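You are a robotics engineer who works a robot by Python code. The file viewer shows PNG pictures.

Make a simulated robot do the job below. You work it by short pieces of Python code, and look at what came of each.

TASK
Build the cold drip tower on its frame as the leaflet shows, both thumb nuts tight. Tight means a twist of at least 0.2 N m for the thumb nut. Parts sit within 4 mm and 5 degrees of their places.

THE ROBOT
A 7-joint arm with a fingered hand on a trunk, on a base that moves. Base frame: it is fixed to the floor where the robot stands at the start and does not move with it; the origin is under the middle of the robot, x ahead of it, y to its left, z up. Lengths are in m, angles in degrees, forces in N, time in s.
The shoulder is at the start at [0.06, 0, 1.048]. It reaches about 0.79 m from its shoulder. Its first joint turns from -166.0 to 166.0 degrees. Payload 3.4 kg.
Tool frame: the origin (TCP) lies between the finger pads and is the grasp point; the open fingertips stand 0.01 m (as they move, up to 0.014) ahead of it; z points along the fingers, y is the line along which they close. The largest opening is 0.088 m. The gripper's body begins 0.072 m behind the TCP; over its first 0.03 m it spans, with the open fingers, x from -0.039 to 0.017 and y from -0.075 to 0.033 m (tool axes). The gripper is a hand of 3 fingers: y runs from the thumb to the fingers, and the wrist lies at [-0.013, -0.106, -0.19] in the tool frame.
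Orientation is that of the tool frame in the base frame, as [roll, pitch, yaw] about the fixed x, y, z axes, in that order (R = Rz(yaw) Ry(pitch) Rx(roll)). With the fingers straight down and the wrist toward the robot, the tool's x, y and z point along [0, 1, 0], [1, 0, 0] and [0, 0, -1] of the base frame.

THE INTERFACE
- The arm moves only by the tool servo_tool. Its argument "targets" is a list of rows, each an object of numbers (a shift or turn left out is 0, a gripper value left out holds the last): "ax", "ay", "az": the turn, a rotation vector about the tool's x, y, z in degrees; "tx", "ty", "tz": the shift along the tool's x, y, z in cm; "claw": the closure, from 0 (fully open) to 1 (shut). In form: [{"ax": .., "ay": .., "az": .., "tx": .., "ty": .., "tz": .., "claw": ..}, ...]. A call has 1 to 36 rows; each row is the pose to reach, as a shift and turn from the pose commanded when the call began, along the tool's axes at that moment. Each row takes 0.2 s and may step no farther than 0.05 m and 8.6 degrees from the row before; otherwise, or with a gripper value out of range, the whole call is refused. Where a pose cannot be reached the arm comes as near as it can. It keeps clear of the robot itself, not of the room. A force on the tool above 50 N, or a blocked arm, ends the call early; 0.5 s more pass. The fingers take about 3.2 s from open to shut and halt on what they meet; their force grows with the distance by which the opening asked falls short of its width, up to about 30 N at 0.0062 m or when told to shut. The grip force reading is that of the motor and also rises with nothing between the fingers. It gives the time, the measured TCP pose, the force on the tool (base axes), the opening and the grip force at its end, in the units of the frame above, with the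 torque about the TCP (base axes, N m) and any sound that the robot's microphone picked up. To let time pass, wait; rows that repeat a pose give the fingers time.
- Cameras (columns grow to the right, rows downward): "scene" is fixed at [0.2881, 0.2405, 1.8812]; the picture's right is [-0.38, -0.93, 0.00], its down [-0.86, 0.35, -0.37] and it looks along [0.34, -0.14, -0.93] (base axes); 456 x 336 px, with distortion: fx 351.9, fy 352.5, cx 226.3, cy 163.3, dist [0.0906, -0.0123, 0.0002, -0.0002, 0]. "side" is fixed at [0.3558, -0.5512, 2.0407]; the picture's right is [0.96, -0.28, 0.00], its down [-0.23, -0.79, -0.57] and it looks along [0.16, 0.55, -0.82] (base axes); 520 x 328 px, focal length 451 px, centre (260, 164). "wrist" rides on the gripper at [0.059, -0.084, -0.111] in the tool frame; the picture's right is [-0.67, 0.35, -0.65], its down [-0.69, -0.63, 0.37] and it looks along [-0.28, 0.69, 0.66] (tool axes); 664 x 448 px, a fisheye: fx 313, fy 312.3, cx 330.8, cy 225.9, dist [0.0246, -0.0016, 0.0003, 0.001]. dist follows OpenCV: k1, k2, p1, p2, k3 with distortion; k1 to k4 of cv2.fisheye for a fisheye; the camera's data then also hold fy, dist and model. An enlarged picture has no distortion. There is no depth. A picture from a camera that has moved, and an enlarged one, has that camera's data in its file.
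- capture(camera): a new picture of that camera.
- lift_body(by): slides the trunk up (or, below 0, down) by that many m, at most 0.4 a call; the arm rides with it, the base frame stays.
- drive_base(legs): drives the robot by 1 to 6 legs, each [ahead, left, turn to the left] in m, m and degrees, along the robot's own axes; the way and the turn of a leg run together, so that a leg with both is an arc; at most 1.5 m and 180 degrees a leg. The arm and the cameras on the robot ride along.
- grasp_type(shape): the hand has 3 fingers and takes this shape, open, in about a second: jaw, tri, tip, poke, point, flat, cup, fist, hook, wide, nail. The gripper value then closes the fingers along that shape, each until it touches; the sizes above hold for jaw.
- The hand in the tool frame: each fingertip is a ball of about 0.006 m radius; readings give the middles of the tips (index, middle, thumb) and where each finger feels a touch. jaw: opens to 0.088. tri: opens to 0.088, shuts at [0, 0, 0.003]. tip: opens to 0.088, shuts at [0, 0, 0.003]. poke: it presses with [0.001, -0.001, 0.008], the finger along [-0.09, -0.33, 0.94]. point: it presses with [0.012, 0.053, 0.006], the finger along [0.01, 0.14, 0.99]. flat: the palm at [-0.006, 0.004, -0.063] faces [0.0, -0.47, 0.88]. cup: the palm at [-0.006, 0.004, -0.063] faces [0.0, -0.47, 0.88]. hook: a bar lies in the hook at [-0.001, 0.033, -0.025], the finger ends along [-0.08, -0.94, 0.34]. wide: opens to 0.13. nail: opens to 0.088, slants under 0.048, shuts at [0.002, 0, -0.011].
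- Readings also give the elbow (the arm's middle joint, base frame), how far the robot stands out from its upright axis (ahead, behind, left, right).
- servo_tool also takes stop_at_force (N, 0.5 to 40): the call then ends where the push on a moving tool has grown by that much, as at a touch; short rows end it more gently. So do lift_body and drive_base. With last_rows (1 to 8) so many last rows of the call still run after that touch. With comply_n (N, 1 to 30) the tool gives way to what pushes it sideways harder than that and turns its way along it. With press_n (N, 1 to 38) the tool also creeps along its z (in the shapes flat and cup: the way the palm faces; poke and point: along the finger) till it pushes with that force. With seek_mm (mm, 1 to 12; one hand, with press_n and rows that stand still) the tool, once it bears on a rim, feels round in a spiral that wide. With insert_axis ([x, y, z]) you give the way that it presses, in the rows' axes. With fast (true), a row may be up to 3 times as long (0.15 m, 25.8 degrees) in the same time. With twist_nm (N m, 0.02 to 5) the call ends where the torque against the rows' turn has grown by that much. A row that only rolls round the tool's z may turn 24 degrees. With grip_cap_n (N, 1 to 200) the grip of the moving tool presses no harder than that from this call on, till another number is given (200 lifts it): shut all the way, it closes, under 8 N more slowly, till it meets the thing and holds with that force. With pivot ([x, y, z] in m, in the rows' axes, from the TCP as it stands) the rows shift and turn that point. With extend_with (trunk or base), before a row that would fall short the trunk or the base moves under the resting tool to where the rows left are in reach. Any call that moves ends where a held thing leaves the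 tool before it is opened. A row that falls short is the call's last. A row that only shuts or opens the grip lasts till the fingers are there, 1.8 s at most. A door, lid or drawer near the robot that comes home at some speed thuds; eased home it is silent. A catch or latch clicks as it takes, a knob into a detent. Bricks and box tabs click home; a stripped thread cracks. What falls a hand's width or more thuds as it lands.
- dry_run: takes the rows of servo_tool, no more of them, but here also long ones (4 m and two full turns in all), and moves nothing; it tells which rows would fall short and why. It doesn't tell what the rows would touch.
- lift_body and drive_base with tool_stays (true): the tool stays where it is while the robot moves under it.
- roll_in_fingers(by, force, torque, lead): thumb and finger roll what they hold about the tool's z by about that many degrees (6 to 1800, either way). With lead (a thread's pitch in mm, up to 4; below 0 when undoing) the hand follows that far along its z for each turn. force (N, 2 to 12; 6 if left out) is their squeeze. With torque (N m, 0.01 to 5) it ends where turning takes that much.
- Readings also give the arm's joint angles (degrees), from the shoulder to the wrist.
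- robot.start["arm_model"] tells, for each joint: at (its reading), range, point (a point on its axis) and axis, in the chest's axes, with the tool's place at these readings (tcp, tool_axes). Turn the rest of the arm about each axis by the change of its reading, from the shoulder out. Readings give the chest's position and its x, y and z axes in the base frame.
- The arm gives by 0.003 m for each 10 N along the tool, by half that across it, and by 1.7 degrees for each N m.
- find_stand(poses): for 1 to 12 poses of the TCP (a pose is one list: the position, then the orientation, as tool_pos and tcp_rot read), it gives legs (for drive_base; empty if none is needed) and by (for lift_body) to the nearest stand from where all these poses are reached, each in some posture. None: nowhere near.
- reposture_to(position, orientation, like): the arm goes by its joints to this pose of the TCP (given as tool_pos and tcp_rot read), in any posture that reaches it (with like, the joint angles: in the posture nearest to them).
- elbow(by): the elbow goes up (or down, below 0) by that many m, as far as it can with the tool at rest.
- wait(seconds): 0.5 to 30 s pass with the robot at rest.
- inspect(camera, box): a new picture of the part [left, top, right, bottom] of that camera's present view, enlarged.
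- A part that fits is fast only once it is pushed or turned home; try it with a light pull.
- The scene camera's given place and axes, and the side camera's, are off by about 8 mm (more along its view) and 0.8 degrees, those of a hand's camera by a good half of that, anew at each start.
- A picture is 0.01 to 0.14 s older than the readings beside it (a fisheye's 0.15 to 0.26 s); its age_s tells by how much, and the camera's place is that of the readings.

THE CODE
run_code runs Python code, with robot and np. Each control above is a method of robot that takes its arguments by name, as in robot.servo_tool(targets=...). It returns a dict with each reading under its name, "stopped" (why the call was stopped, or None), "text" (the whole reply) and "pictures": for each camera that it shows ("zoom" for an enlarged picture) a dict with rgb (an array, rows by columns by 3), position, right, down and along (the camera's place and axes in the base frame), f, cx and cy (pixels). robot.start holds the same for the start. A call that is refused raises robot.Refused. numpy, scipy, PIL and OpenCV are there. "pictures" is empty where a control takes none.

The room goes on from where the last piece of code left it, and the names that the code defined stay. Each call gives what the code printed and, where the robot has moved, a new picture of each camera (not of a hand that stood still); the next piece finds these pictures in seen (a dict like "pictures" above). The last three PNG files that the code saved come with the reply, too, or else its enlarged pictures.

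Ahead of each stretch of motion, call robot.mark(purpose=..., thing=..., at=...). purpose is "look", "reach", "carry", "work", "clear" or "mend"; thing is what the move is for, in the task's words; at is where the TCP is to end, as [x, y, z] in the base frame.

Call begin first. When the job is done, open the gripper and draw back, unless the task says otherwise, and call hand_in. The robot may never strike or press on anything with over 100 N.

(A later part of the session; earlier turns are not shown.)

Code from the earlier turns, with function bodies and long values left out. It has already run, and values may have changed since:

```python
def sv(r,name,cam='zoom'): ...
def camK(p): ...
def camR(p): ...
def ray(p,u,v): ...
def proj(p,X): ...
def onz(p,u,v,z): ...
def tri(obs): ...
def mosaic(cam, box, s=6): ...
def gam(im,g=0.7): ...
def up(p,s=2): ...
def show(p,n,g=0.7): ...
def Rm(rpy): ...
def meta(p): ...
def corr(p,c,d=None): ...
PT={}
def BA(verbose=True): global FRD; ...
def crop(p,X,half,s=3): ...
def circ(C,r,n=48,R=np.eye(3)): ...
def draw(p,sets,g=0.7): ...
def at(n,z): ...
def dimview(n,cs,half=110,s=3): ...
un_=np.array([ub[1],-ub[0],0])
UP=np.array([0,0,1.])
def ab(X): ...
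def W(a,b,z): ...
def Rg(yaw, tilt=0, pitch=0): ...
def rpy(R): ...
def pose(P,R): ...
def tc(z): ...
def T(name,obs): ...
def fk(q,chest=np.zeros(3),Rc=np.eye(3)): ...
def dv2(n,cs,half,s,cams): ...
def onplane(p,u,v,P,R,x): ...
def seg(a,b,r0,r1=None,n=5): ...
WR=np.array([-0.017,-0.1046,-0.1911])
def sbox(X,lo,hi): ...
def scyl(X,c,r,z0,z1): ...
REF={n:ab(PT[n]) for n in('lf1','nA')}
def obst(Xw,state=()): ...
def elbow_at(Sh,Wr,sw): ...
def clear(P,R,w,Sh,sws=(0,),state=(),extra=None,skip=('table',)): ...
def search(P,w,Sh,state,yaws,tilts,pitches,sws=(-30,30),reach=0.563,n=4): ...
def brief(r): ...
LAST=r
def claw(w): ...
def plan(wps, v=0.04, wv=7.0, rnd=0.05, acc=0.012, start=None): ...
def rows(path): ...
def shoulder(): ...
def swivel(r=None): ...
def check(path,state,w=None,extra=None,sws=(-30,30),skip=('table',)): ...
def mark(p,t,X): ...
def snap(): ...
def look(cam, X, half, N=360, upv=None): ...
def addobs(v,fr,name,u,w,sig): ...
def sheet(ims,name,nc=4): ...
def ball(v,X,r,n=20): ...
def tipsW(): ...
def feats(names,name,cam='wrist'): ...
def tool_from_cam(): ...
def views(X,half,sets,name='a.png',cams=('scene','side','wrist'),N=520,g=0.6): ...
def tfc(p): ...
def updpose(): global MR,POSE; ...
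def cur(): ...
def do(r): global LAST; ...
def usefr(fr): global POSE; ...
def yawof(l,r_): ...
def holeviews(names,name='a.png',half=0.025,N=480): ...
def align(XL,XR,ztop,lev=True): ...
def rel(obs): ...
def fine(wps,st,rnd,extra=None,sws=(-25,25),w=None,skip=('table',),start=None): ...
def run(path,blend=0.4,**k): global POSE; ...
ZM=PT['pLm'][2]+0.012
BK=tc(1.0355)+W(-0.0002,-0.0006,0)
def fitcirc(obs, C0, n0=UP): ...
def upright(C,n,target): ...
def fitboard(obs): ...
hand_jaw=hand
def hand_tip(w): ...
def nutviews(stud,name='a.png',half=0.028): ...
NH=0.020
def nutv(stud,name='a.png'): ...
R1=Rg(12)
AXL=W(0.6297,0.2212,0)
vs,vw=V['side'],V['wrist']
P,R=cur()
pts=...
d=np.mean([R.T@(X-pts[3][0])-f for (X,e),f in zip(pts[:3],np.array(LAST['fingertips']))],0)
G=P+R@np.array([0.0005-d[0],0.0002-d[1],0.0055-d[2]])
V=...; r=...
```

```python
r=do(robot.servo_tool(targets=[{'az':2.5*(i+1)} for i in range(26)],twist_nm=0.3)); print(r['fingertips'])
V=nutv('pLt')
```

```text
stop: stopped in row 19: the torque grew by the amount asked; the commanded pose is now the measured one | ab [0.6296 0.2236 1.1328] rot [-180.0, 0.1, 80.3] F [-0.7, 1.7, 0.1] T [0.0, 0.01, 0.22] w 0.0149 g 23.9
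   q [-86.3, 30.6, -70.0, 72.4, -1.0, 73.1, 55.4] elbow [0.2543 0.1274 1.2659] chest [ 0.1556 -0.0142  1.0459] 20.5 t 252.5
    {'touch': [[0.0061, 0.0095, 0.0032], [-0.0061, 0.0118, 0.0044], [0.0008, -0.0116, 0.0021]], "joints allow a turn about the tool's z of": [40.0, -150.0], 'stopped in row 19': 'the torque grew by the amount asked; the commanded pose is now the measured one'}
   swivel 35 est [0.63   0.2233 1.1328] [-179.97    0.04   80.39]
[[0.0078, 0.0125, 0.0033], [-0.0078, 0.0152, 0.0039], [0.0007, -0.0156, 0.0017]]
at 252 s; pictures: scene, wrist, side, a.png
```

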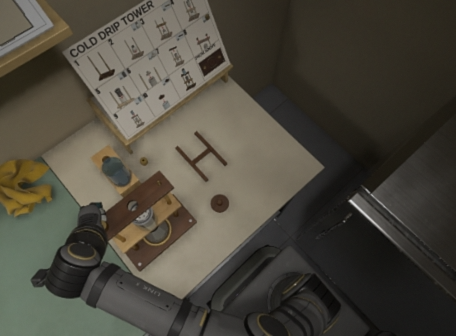

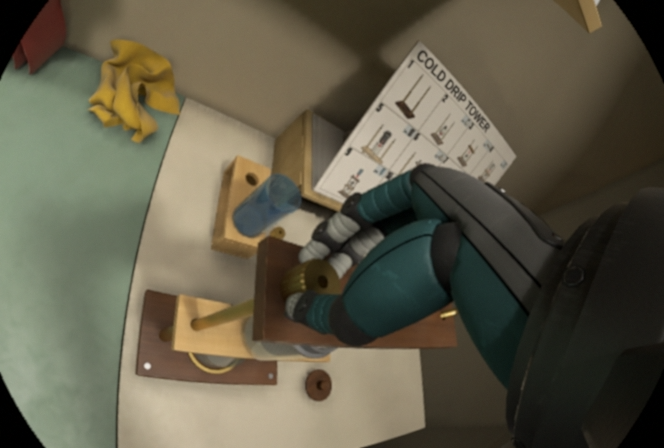

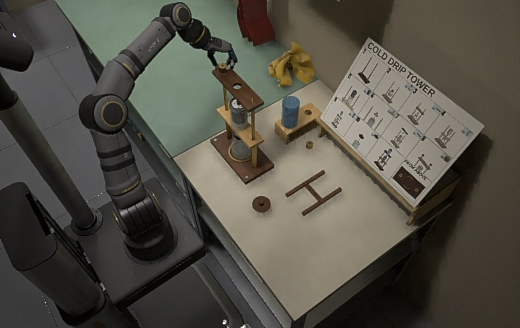

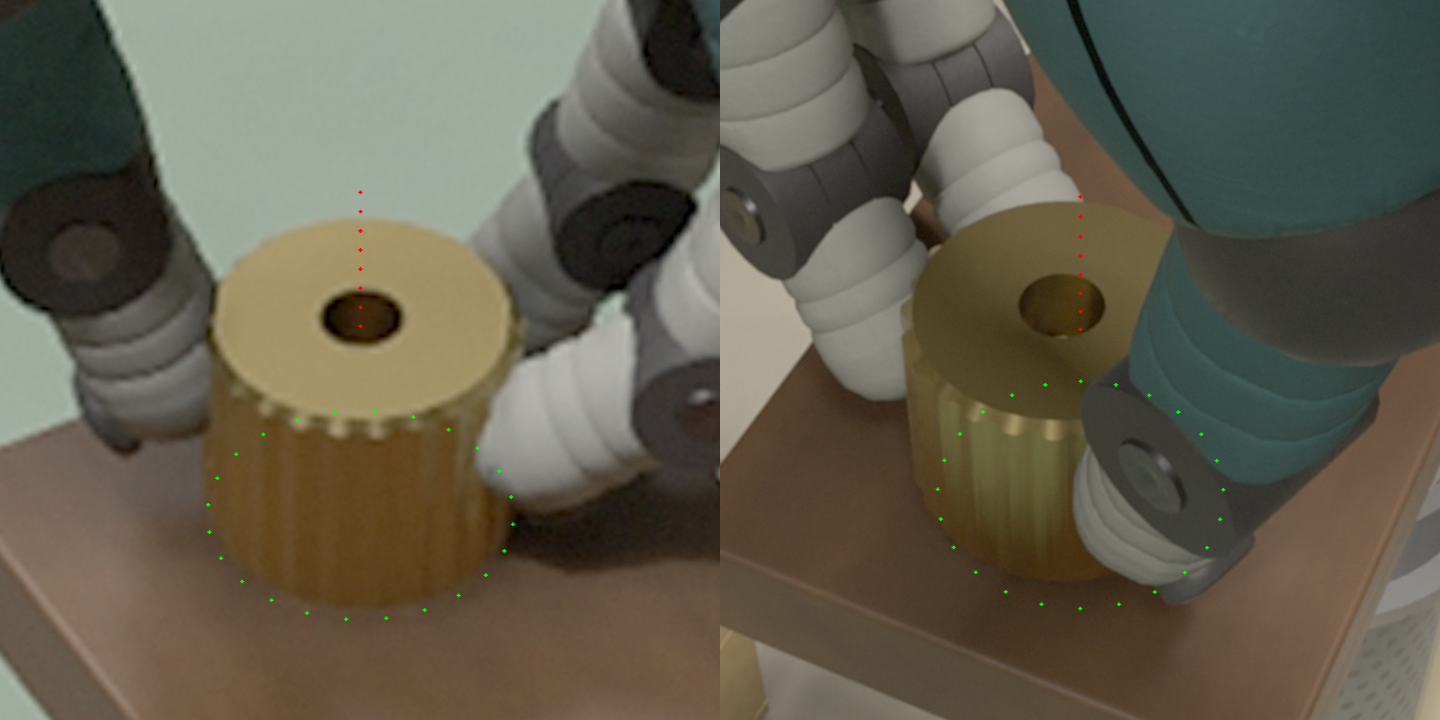

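```python
r=do(robot.servo_tool(targets=[{'az':1.5*(i+1)} for i in range(9)],twist_nm=0.14)); print(r['fingertips'])
V=nutv('pLt')
```

```text
stop: stopped in row 9: the held thing left the tool; the commanded pose is now the measured one | ab [0.6321 0.2114 1.1329] rot [179.9, 0.2, 66.0] F [7.0, -10.8, -4.1] T [-0.09, -0.05, 0.0] w 0.0025 g 23.9
   q [-80.4, 37.1, -70.1, 64.7, 1.4, 83.1, 64.8] elbow [0.2736 0.1463 1.2459] chest [ 0.1561 -0.0162  1.0457] 20.5 t 255.2
    {'touch': [None, [-0.0033, 0.0003, 0.0044], None], "joints allow a turn about the tool's z of": [30.0, -160.0], 'stopped in row 9': 'the held thing left the tool; the commanded pose is now the measured one'}
   swivel 44 est [0.6316 0.2112 1.1324] [179.98   0.18  66.02]
[[0.0016, 0.0059, 0.003], [-0.0074, 0.0019, 0.0011], [0.0096, 0.009, -0.0052]]
at 255 s; pictures: scene, wrist, side, a.png
```

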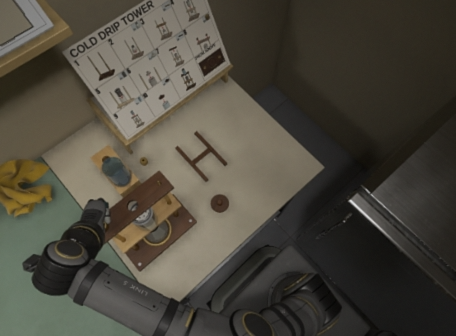

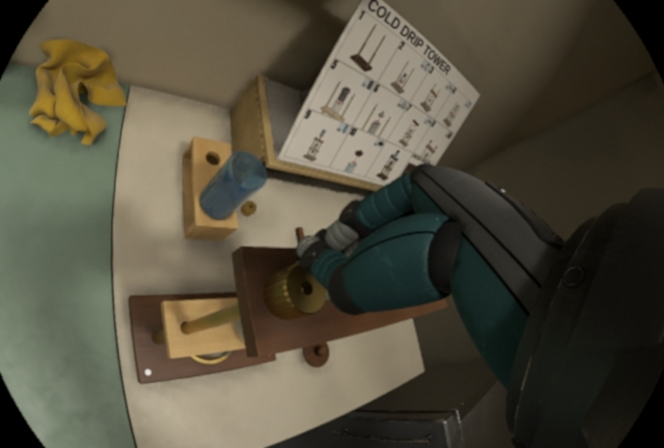

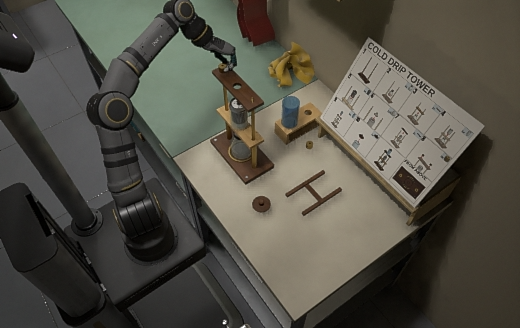

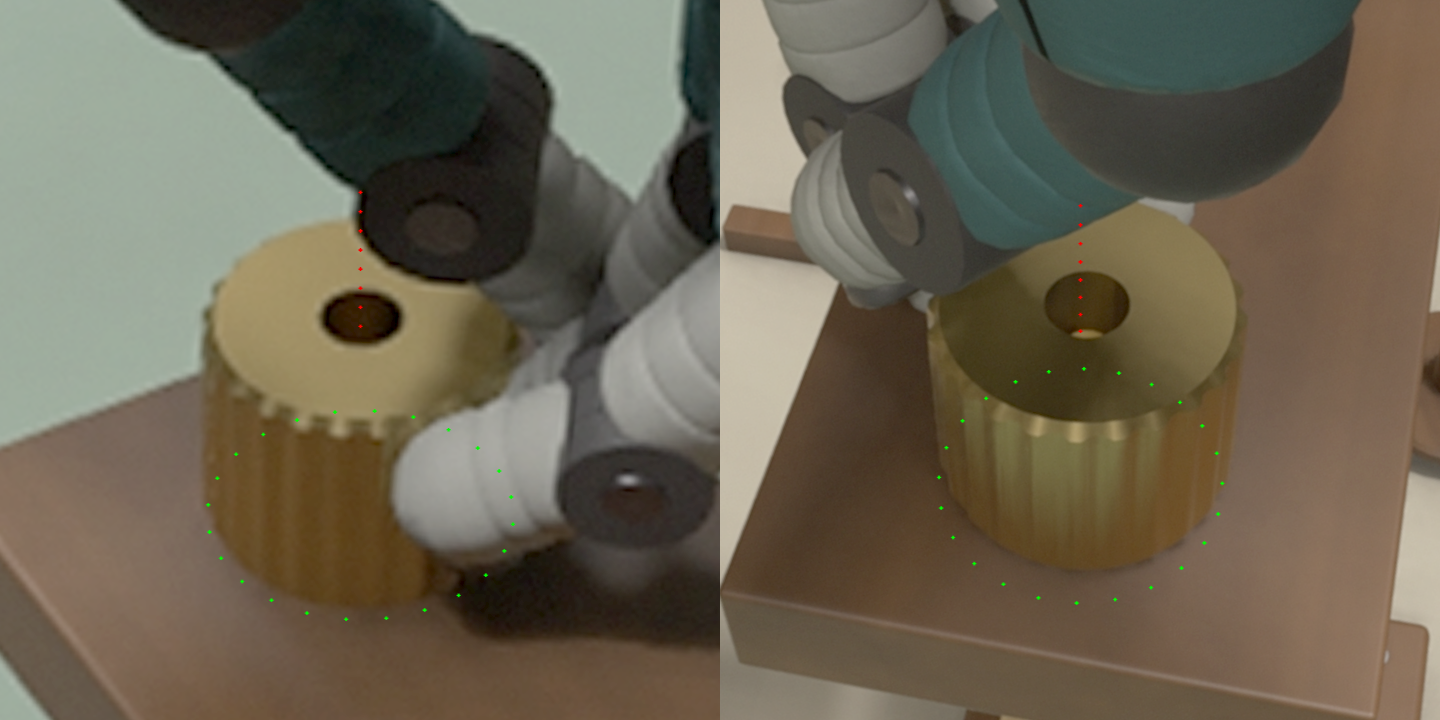

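```python
P,R=cur(); mark('mend','thumb nut',P+0.04*UP)
path=[(P+0.003*R[:,1]+0.002*UP,R,0.006),(P+0.005*R[:,1]+0.006*UP,R,0.006),(P+0.005*R[:,1]+0.013*UP,R,0.012),(P+0.005*R[:,1]+0.025*UP,R,0.02),(P+0.005*R[:,1]+0.04*UP,R,0.03)]
r=run(path,grip_cap_n=4); print(r['fingertips'])
V=nutv('pLt')
V=views(tc(0.97),0.2,[circ(tc(ZM),.028,32),circ(BK+.0105*UP,.025,32),circ(tc(0.9135),.021,24),[PT['dL'],PT['dR'],PT['pRt']]],'b.png',('scene','side'),g=0.7,N=720)
```

```text
stop: None | ab [0.6344 0.2137 1.1726] rot [-179.9, 0.0, 66.4] F [0.2, 0.4, -0.1] T [0.04, 0.02, 0.04] w 0.0319 g 0.1
   q [-73.3, 37.8, -68.0, 52.5, 3.1, 90.7, 61.4] elbow [0.2932 0.1415 1.2433] chest [ 0.1574 -0.0141  1.0462] 20.5 t 256.8
    {"joints allow a turn about the tool's z of": [20.0, -150.0]}
   swivel 46 est [0.6338 0.2143 1.172 ] [-179.9    -0.02   66.38]
   err mm [-1.4  6.5 -0.4] deg [ 0.23 -0.05  0.36]
[[0.0066, 0.02, 0.003], [-0.0073, 0.0208, 0.0025], [-0.0002, -0.0218, 0.0018]]
at 257 s; pictures: scene, wrist, side, a.png, b.png
```

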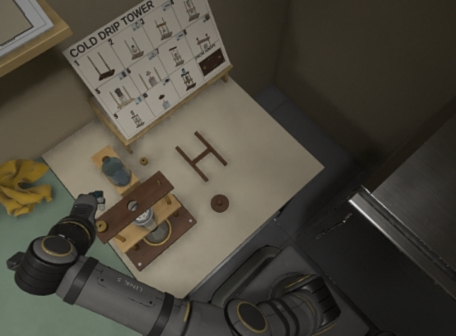

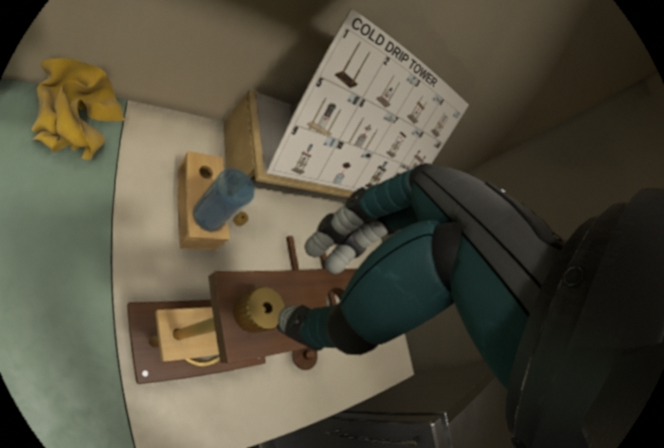

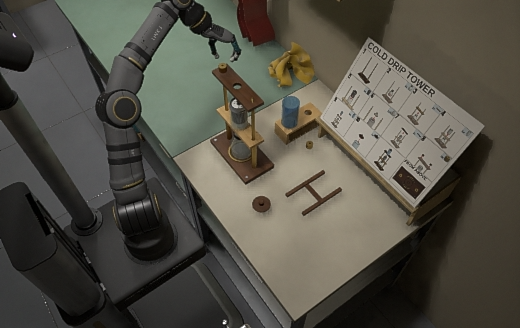

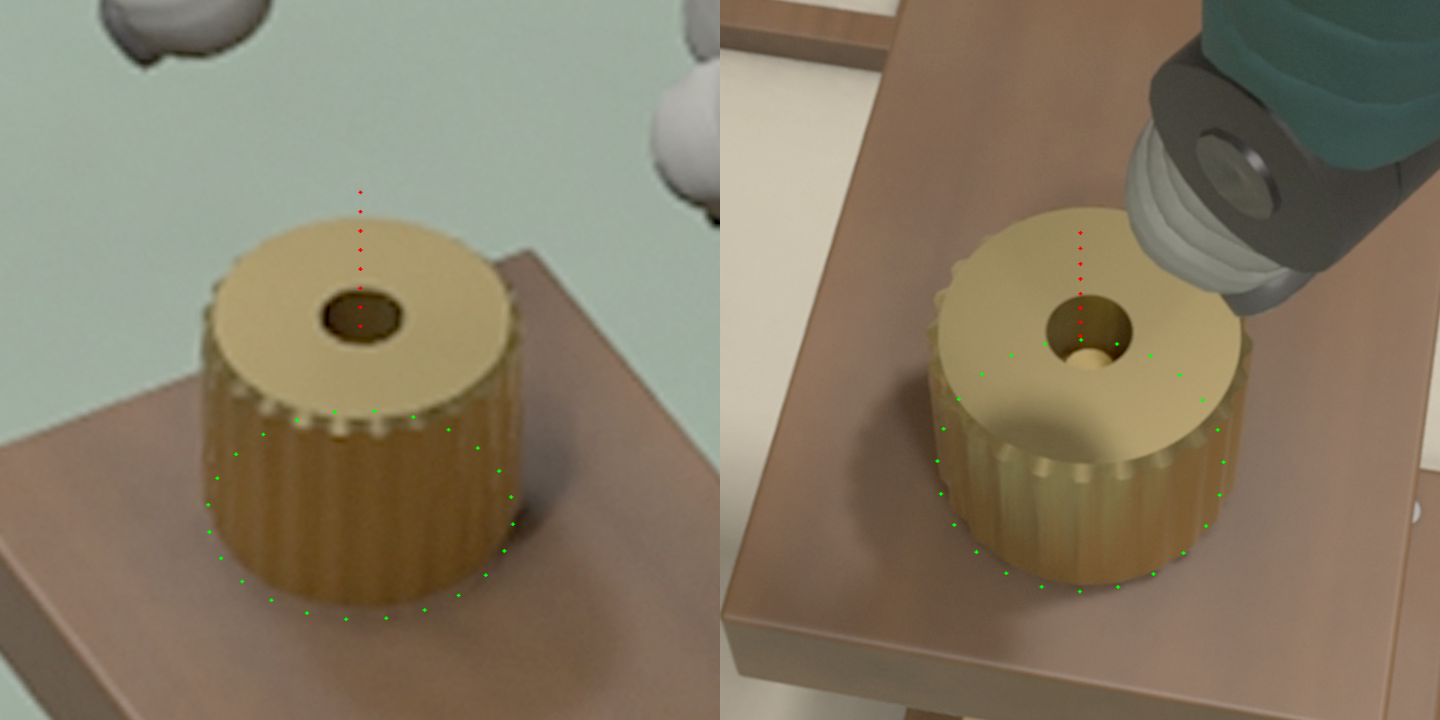

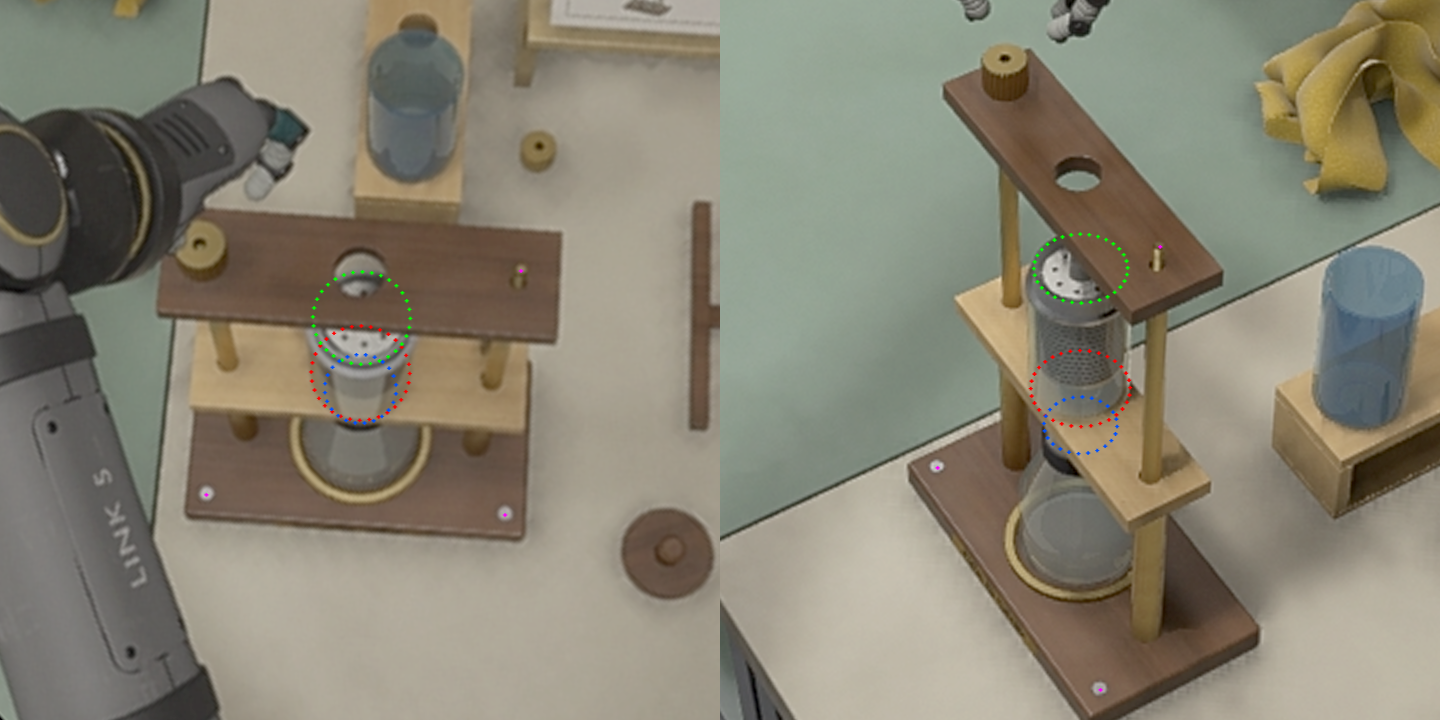

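```python
hand=hand_tip; GN=PT['nB']-0.0045*UP
st=('mid','cyl','top','noclear','nocar','nobask','nonA')
for y in range(10,46,5): print(y,[clear(GN+dz*UP,Rg(y),0.035,shoulder(),(-40,50),st+('nonB',))[1][:3] for dz in(0,0.01)],round(np.linalg.norm(GN+Rg(y)@WR-shoulder()),3))
V=views(W(0.875,0.05,0.87),0.06,[[W(0.869,b,z) for b in np.linspace(0,0.058,8) for z in(0.889,0.903)]],cams=('scene','side','wrist'))
print(ab(PT['lf1'])-REF['lf1'])
```

```text
10 [[('postR', -0.003), ('ledge', 0.008), ('foot', 0.009)], [('postR', -0.004), ('ledge', -0.001), ('foot', 0.009)]] 0.527
15 [[('postR', 0.004), ('ledge', 0.007), ('foot', 0.01)], [('ledge', -0.001), ('postR', 0.003), ('foot', 0.01)]] 0.53
20 [[('ledge', 0.006), ('postR', 0.01), ('foot', 0.011)], [('ledge', -0.001), ('postR', 0.01), ('foot', 0.011)]] 0.534
25 [[('ledge', 0.005), ('foot', 0.013), ('postR', 0.017)], [('ledge', -0.001), ('foot', 0.013), ('postR', 0.017)]] 0.539
30 [[('ledge', 0.005), ('foot', 0.015), ('box', 0.021)], [('ledge', -0.002), ('foot', 0.015), ('leaf', 0.017)]] 0.545
35 [[('ledge', 0.004), ('foot', 0.015), ('box', 0.018)], [('ledge', -0.002), ('foot', 0.015), ('leaf', 0.016)]] 0.551
40 [[('ledge', 0.004), ('foot', 0.015), ('box', 0.016)], [('ledge', -0.002), ('foot', 0.015), ('leaf', 0.016)]] 0.558
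45 [[('ledge', 0.004), ('box', 0.014), ('foot', 0.016)], [('ledge', -0.002), ('box', 0.014), ('leaf', 0.016)]] 0.565
[-0.0003 -0.0007 -0.0024]
at 257 s; pictures: a.png
```

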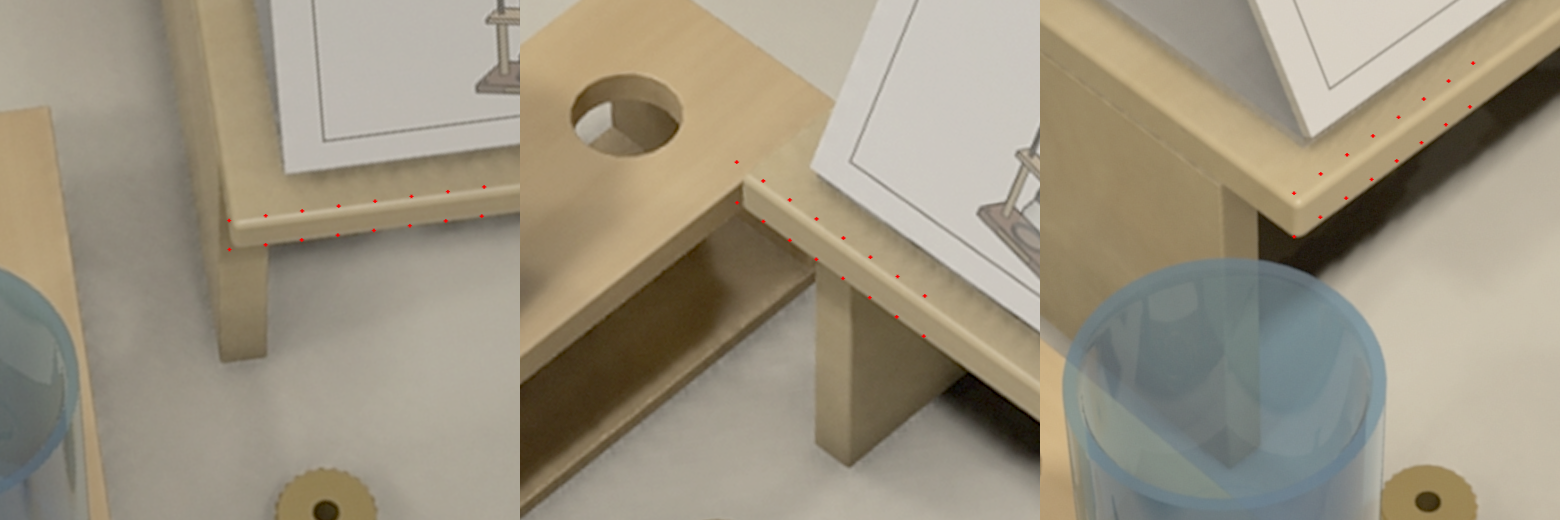

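```python
RN=Rg(24); GN=PT['nB']-0.005*UP
tl=lambda x,y,z=0:GN+RN@np.array([x,y,-z])
mark('reach','thumb nut',GN)
do(robot.grasp_type(shape='tip'))
wps=[(W(0.66,0.06,1.19),Rg(0),0.06),(W(0.72,-0.04,1.12),Rg(18),0.045),(tl(-0.03,-0.06,0.07),RN,0.037),(tl(-0.025,-0.04,0.006),RN)]
c=fine(wps,st+('nuts',),0.04,sws=(-40,50)); path=plan(wps,v=0.04,rnd=0.04,acc=0.007); print(len(path),robot.dry_run(targets=rows(path))['text'])
arc=[(tl(-0.024*np.sin(t),0.0245*np.cos(t)-0.0245),RN) for t in np.radians([85,60,35,15,0])]
fine(arc,st,0.004,sws=(-40,50),w=0.037,start=wps[-1][:2],skip=())
if c>0.004:
    run(path,blend=0.7,grip_cap_n=7)
    V=views(PT['nB']+0.02*UP-0.02*un_,0.06,[circ(PT['nB'],.012,24),circ(PT['nB'],.0033,12),tipsW()])
    print(clear(GN,RN,0.037,shoulder(),(swivel(),),st+('nonB',)),LAST['fingertips'])
    V10=feats(['nB'],'b.png')
```

```text
stop: None | ab [0.6345 0.2137 1.1724] rot [-179.9, -0.1, 66.5] F [-0.7, -0.4, -0.2] T [-0.02, 0.0, 0.02] w 0.0784 g 0.0
   q [-73.3, 37.8, -68.0, 52.5, 3.1, 90.7, 61.4] elbow [0.2932 0.1415 1.2433] chest [ 0.1575 -0.0141  1.0462] 20.5 t 257.7
   swivel 46 est [0.6339 0.2144 1.1718] [-179.9    -0.07   66.44]
{'nutpLs': (0.033, array([0.636, 0.203, 1.173])), 'top': (0.025, array([ 0.795, -0.014,  0.875])), 'nutpRs': (0.038, array([0.667, 0.05 , 1.18 ])), 'ledge': (0.018, array([ 0.813, -0.002,  0.807])), 'leaf': (0.032, array([ 0.811, -0.003,  0.815])), 'nB': (0.009, array([ 0.815, -0.   ,  0.8  ]))} reach 0.474 0.534
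23 every row is in reach
fingertips at the last pose, as now bent (base frame): [[0.802, 0.306, 0.798], [0.772, 0.266, 0.84], [0.732, 0.24, 0.8]]
{'nB': (0.005, array([0.822, 0.003, 0.797])), 'table': (0.004, array([0.834, 0.011, 0.794])), 'ledge': (0.005, array([0.842, 0.024, 0.794]))} reach 0.519 0.54
stop: None | ab [0.816  0.0001 0.8028] rot [-179.9, -0.2, 133.3] F [-0.1, 0.8, 0.2] T [-0.03, -0.03, 0.01] w 0.0377 g 0.0
   q [-12.4, 63.2, -30.3, 67.8, 76.2, 37.4, -75.2] elbow [0.456  0.025  1.1402] chest [ 0.1559 -0.0146  1.045 ] 20.5 t 264.9
    {"joints allow a turn about the tool's z of": [90.0, -40.0]}
   swivel 27 est [ 0.8158 -0.      0.8023] [-179.88   -0.11  133.3 ]
   err mm [ 0.7 -0.   2.4] deg [ 0.05  0.15 -0.33]
(0.005745892856683629, [('ledge', 0.006), ('foot', 0.012), ('box', 0.024)], 0.5394571309951816) [[0.0003, 0.0255, 0.0029], [-0.0077, -0.0029, -0.0398], [-0.0002, -0.025, 0.0017]]
at 265 s; pictures: scene, wrist, side, a.png, b.png
```

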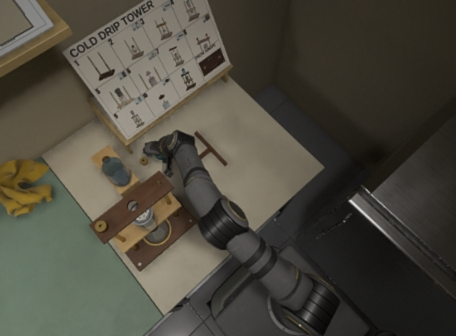

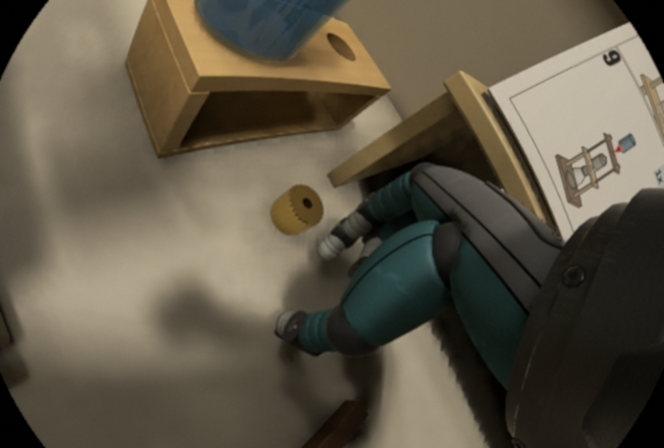

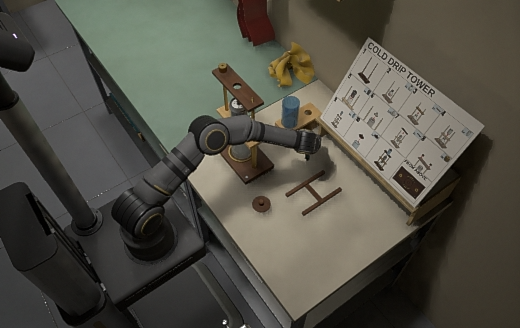

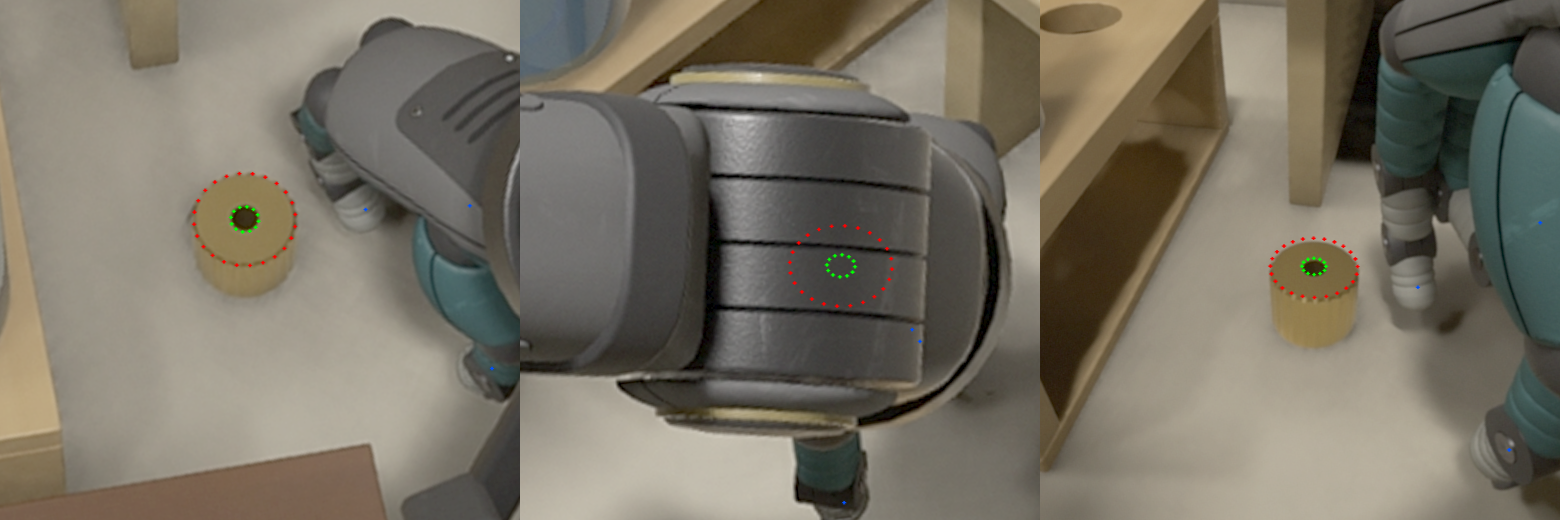

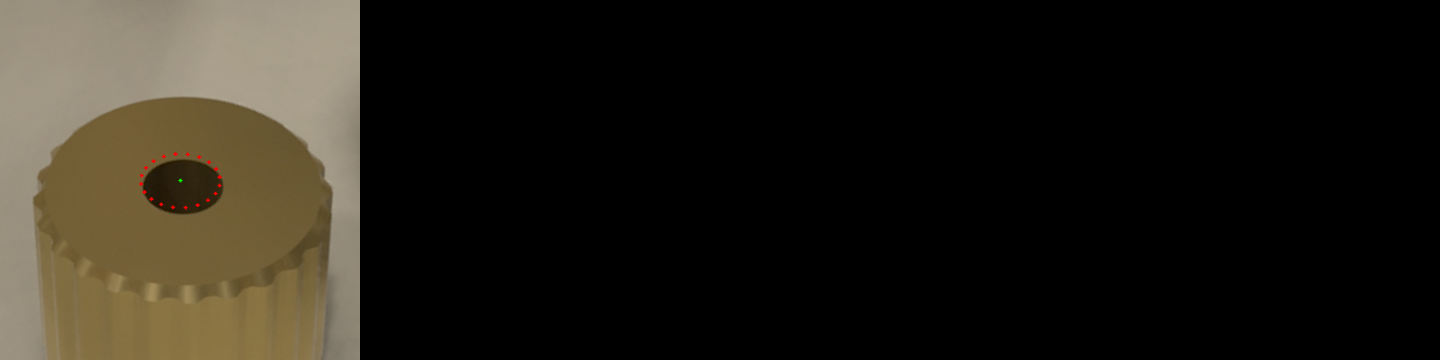

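```python
P,R=cur(); POSE=(P+R@np.array([0.001,0.0004,-0.0005]),R)
r=run(plan(arc,v=0.005,acc=0.005,rnd=0.004),stop_at_force=4)
V=views(PT['nB'],0.035,[circ(PT['nB'],.012,24),circ(PT['nB'],.0033,12),tipsW()],'b.png')
```

```text
stop: None | ab [0.8433 0.038  0.7927] rot [-179.8, 0.0, 133.8] F [-0.7, -0.2, 0.2] T [0.02, 0.03, 0.01] w 0.0377 g 0.0
   q [-14.0, 71.0, -31.9, 54.5, 71.8, 38.1, -63.5] elbow [0.4709 0.0296 1.1034] chest [ 0.1559 -0.0145  1.045 ] 20.5 t 267.7
    {"joints allow a turn about the tool's z of": [80.0, -20.0]}
   swivel 28 est [0.8429 0.0372 0.7931] [-179.85   -0.02  133.83]
   err mm [ 1.5 -1.9 -0.7] deg [-0.04  0.15  0.19]
at 268 s; pictures: scene, wrist, side, b.png
```

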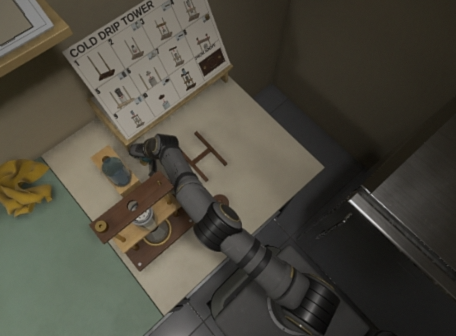

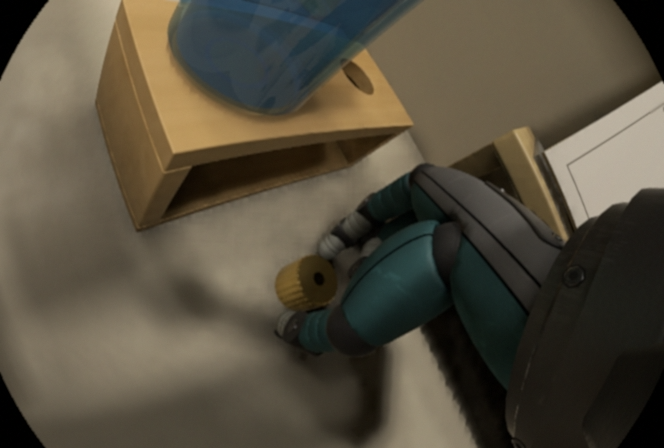

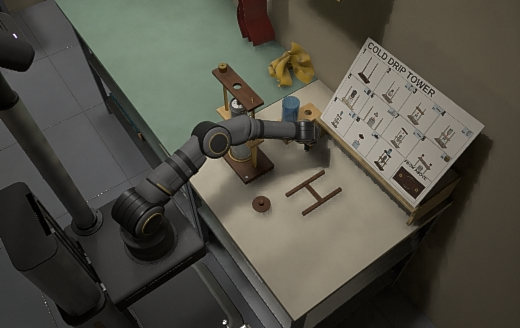

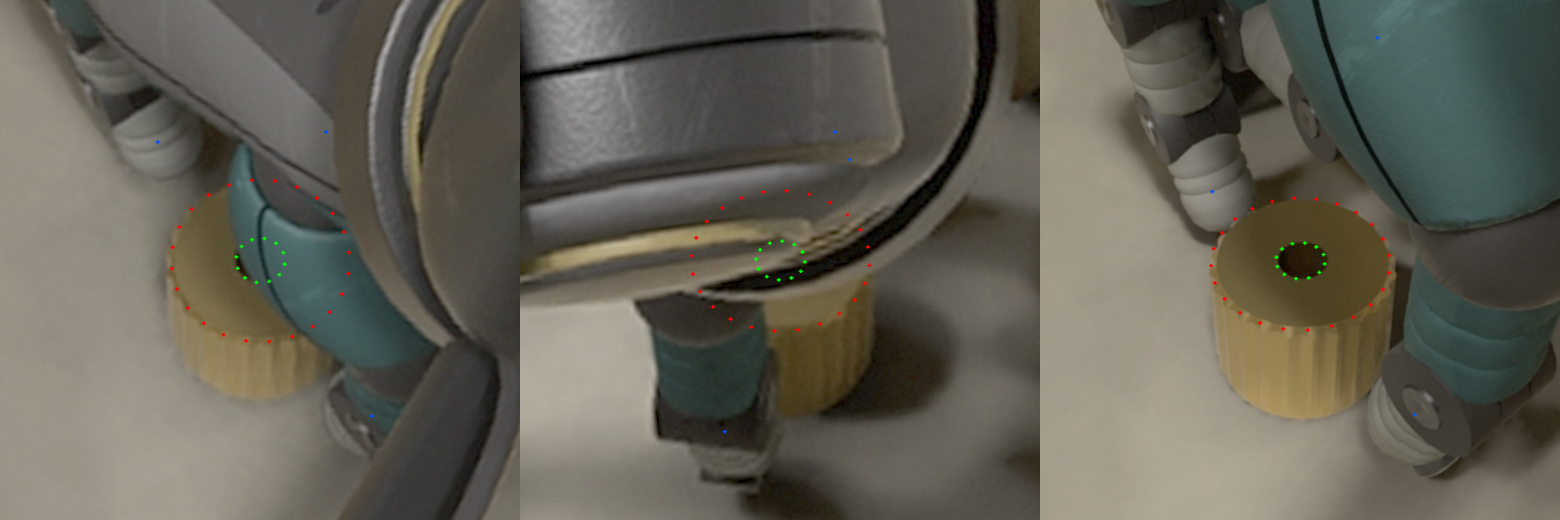

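```python
r=run([(GN,RN,0.034),(GN,RN,0.0)],grip_cap_n=7); print(r['fingertips'])
P,R=cur(); ht=R.T@(PT['nB']-P); print(ht)
R1=Rg(8); G=PT['pRt']+(NH+0.004)*UP-R1@ht
ex=np.array([[0,0,0.004,0.012]])
wps=[(P+W(-0.005,-0.001,0.005),R),(P+W(-0.035,-0.015,0.016),R),(W(0.785,-0.025,0.88),R),(W(0.72,-0.035,1.13),Rg(18)),(W(0.67,0.01,1.185),Rg(10)),(G+0.025*UP,R1),(G,R1)]
st=('mid','cyl','top','noclear','nocar','nobask','nonA','nonB')
c=fine(wps,st,0.04,ex,sws=(-40,45)); path=plan(wps,v=0.04,rnd=0.04,acc=0.005); print(len(path),robot.dry_run(targets=rows(path))['text'])
if c>0.004 and 0.014<r['width']<0.022:
    mark('carry','thumb nut',G-0.014*UP); run(path,blend=0.7); V=nutviews('pRt')
```

```text
stop: None | ab [0.8419 0.0383 0.7923] rot [-179.8, 0.0, 133.8] F [-0.7, -0.1, 0.6] T [0.01, -0.01, 0.01] w 0.0209 g 7.5
   q [-14.3, 70.7, -31.8, 55.1, 71.8, 37.8, -63.6] elbow [0.4685 0.0347 1.104 ] chest [ 0.156  -0.0146  1.045 ] 20.5 t 270.2
    {'touch': [[0.0012, 0.0106, 0.0029], None, [-0.0011, -0.0134, 0.0022]], "joints allow a turn about the tool's z of": [80.0, -20.0]}
   swivel 31 est [0.8419 0.0384 0.7931] [-179.81   -0.01  133.84]
   err mm [ 0.4 -0.7 -0.8] deg [-0.07  0.18  0.2 ]
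[[-0.0001, 0.0148, 0.0031], [-0.0079, -0.0019, -0.0479], [-0.0008, -0.0167, 0.0025]]
[ 0.0003 -0.     -0.0053]
{'ledge': (0.006, array([0.836, 0.037, 0.799])), 'postR': (0.003, array([0.629, 0.072, 1.148])), 'foot': (0.02, array([0.836, 0.037, 0.799])), 'leaf': (0.026, array([0.829, 0.034, 0.801])), 'top': (0.017, array([0.629, 0.072, 1.148])), 'mid': (0.025, array([0.804, 0.016, 0.82 ]))} reach 0.432 0.534
22 every row is in reach
fingertips at the last pose, as now bent (base frame): [[0.579, 0.285, 1.144], [0.566, 0.27, 1.195], [0.551, 0.27, 1.145]]
at 270 s; pictures: scene, wrist, side
```

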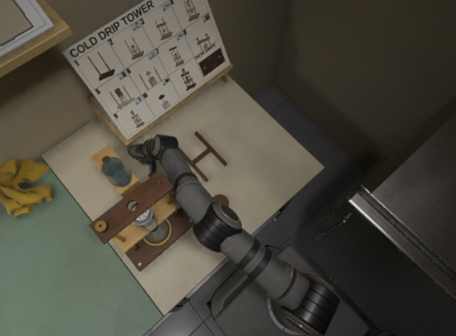

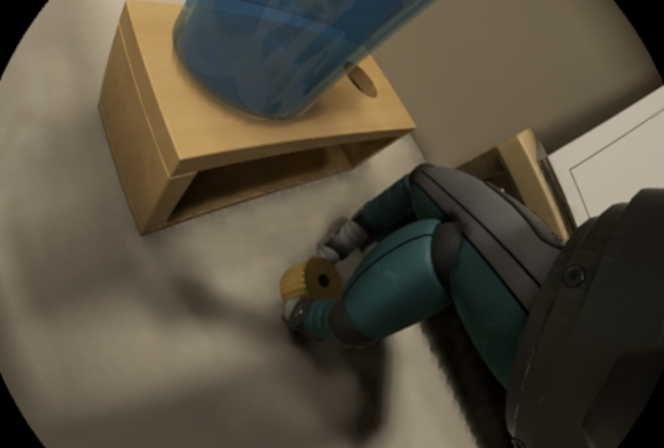

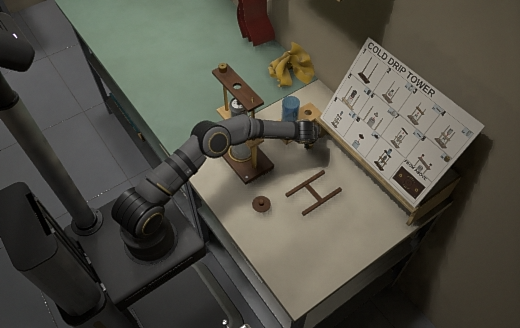

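```python
mark('carry','thumb nut',G-0.014*UP); run(path,blend=0.7); V=nutviews('pRt'); print(LAST['fingertips'])
```

```text
stop: None | ab [0.6265 0.0709 1.1466] rot [179.7, 0.0, 117.7] F [0.3, -0.6, -0.5] T [0.0, -0.01, 0.02] w 0.02 g 6.9
   q [-66.4, -11.9, -48.8, 98.2, -17.3, 53.2, 13.8] elbow [ 0.2282 -0.0539  1.3026] chest [ 0.1557 -0.0141  1.0466] 20.5 t 275.1
    {'touch': [[0.0007, 0.0111, 0.0032], None, [-0.0012, -0.0133, 0.0018]], "joints allow a turn about the tool's z of": [110.0, -110.0]}
   swivel -13 est [0.6264 0.0714 1.1469] [179.69   0.07 117.72]
   err mm [-2.6 -0.7 -1.5] deg [-0.03 -0.32  0.09]
[[-0.0001, 0.0148, 0.0031], [-0.0076, -0.0029, -0.049], [-0.0006, -0.0181, 0.0035]]
at 275 s; pictures: scene, wrist, side, a.png
```

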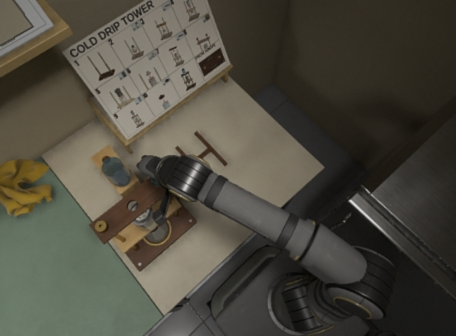

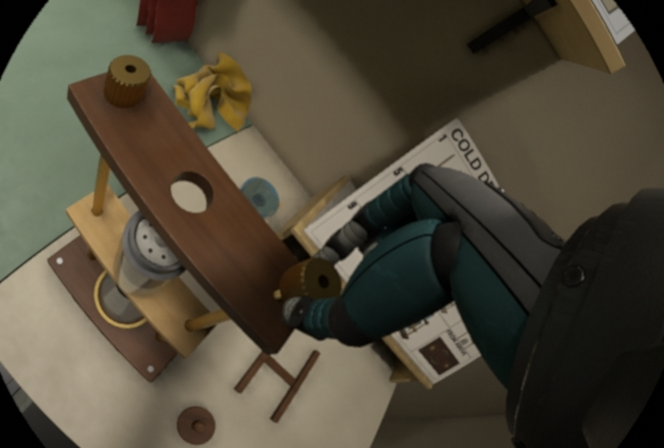

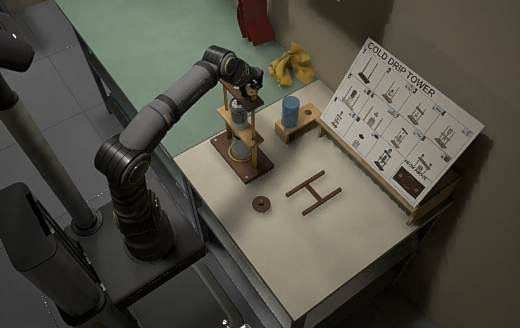

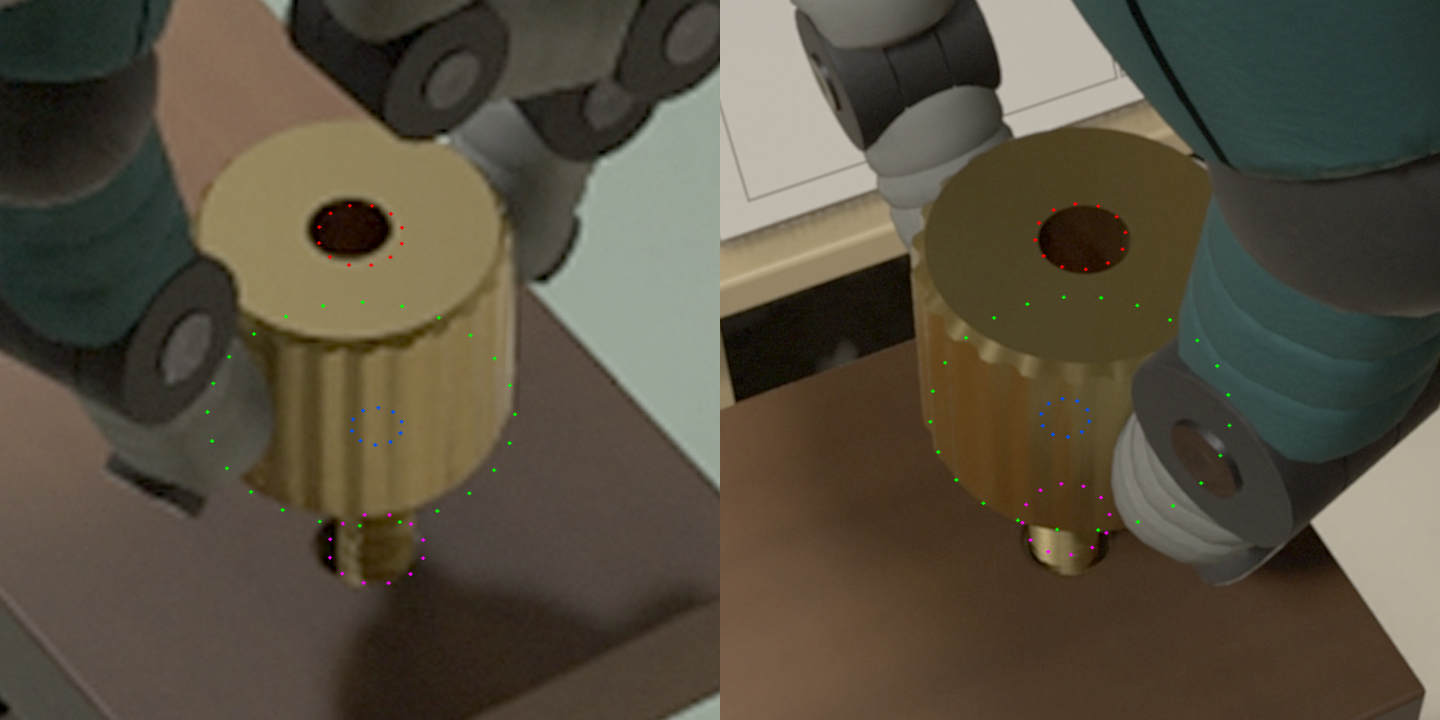

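```python
vs,vw=V['side'],V['wrist']
def lat(ds,dw,V): A=np.array([V['side']['right'][:2],V['wrist']['right'][:2]]); return np.r_[np.linalg.solve(A,[ds,dw]),0]
d=lat(-0.0018,0.0011,V); print(ab(d)*1000)
P,R=cur(); G=P-d-0.0015*UP
run([(G,R,None)]+plan([(G-0.013*UP,R)],v=0.0015,acc=0.001,start=(G,R)),stop_at_force=3); print('sunk',(G-cur()[0])[2]); V=nutv('pRt')
```

```text
[-2.2525 -0.1169  0.    ]
stop: None | ab [0.628  0.0717 1.1343] rot [179.7, 0.0, 117.7] F [0.8, 1.7, 2.1] T [0.05, 0.0, 0.0] w 0.0191 g 4.2
   q [-65.9, -11.8, -48.9, 100.7, -17.3, 50.6, 14.0] elbow [ 0.2282 -0.0539  1.3026] chest [ 0.1558 -0.0139  1.0467] 20.5 t 277.9
    {'touch': [[0.0011, 0.0122, 0.0039], None, [-0.0011, -0.0117, 0.0028]], "joints allow a turn about the tool's z of": [110.0, -110.0]}
   swivel -12 est [0.6276 0.0714 1.1344] [179.68   0.1  117.72]
   err mm [-1.8 -0.3  1.6] deg [-0.04 -0.14  0.04]
sunk 0.012362858950045297
at 278 s; pictures: scene, wrist, side, a.png
```

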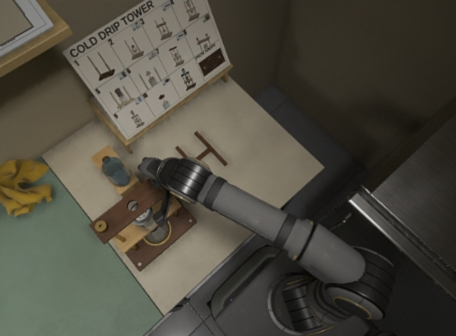

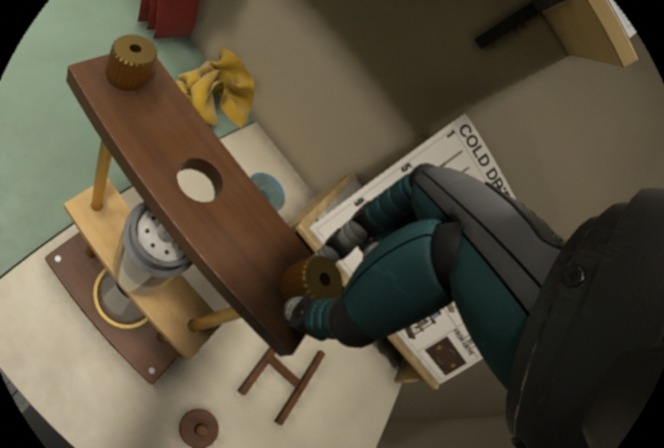

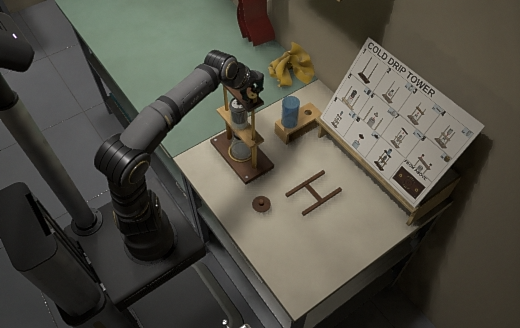

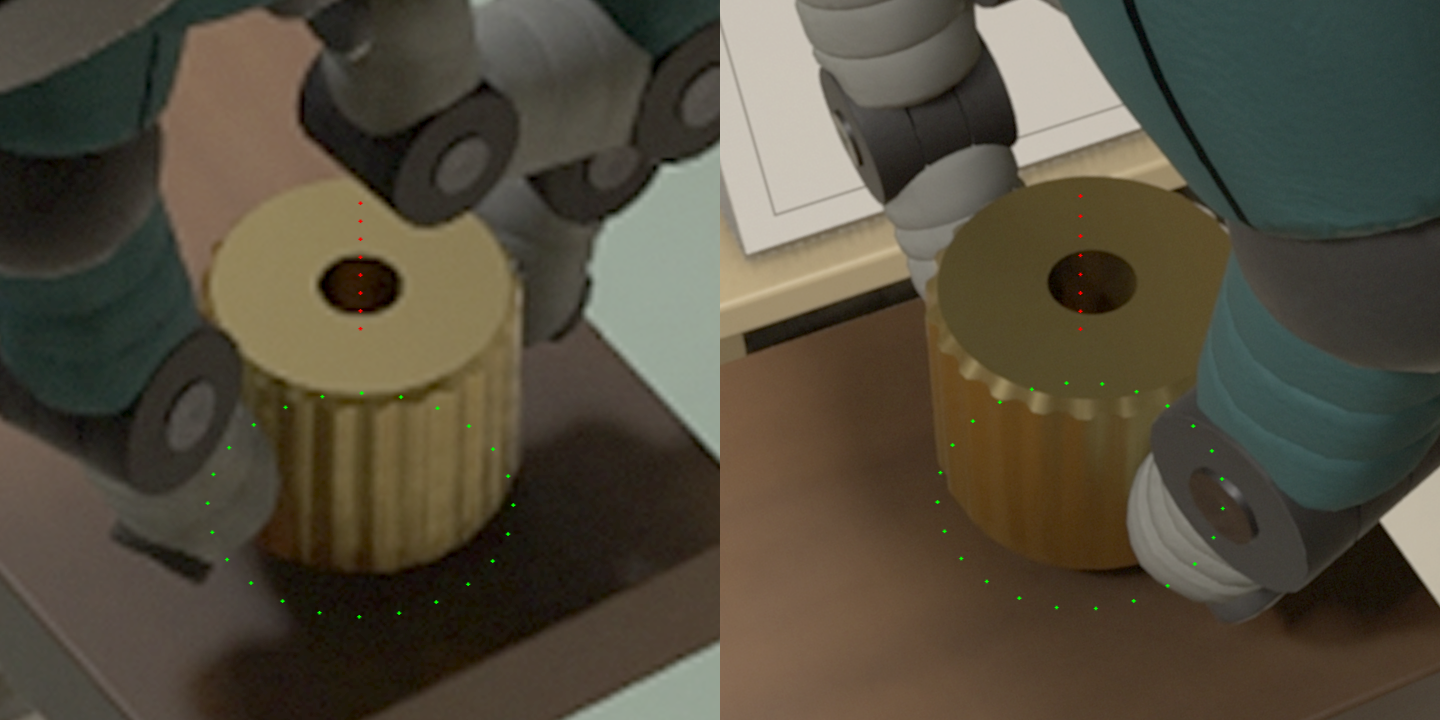

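```python
mark('work','thumb nut',cur()[0]-0.004*UP)
r=do(robot.roll_in_fingers(by=1500,lead=1.0,force=6)); print(r['fingertips'])
V=nutv('pRt')
```

```text
stop: the grip shut on nothing | ab [0.6278 0.0332 1.1411] rot [-180.0, 0.0, 25.4] F [-0.8, 0.4, 0.1] T [-0.02, 0.02, -0.01] w 0.0001 g 9.7
   q [-43.3, 18.5, -30.7, 71.3, -27.4, 97.8, 95.9] elbow [0.305  0.0492 1.283 ] chest [ 0.1559 -0.0139  1.0466] 20.5 t 366.8
    {'mean force': [0.15, 0.0, -0.06], 'fingers rolled': 1374.0, 'strokes': 32}
   swivel 11 est [0.628  0.0334 1.1407] [179.97   0.04  25.44]
[[0.0031, 0.0021, 0.0031], [-0.0062, -0.0028, -0.0455], [-0.0019, -0.0051, 0.0028]]
at 368 s; pictures: scene, wrist, side, a.png
```

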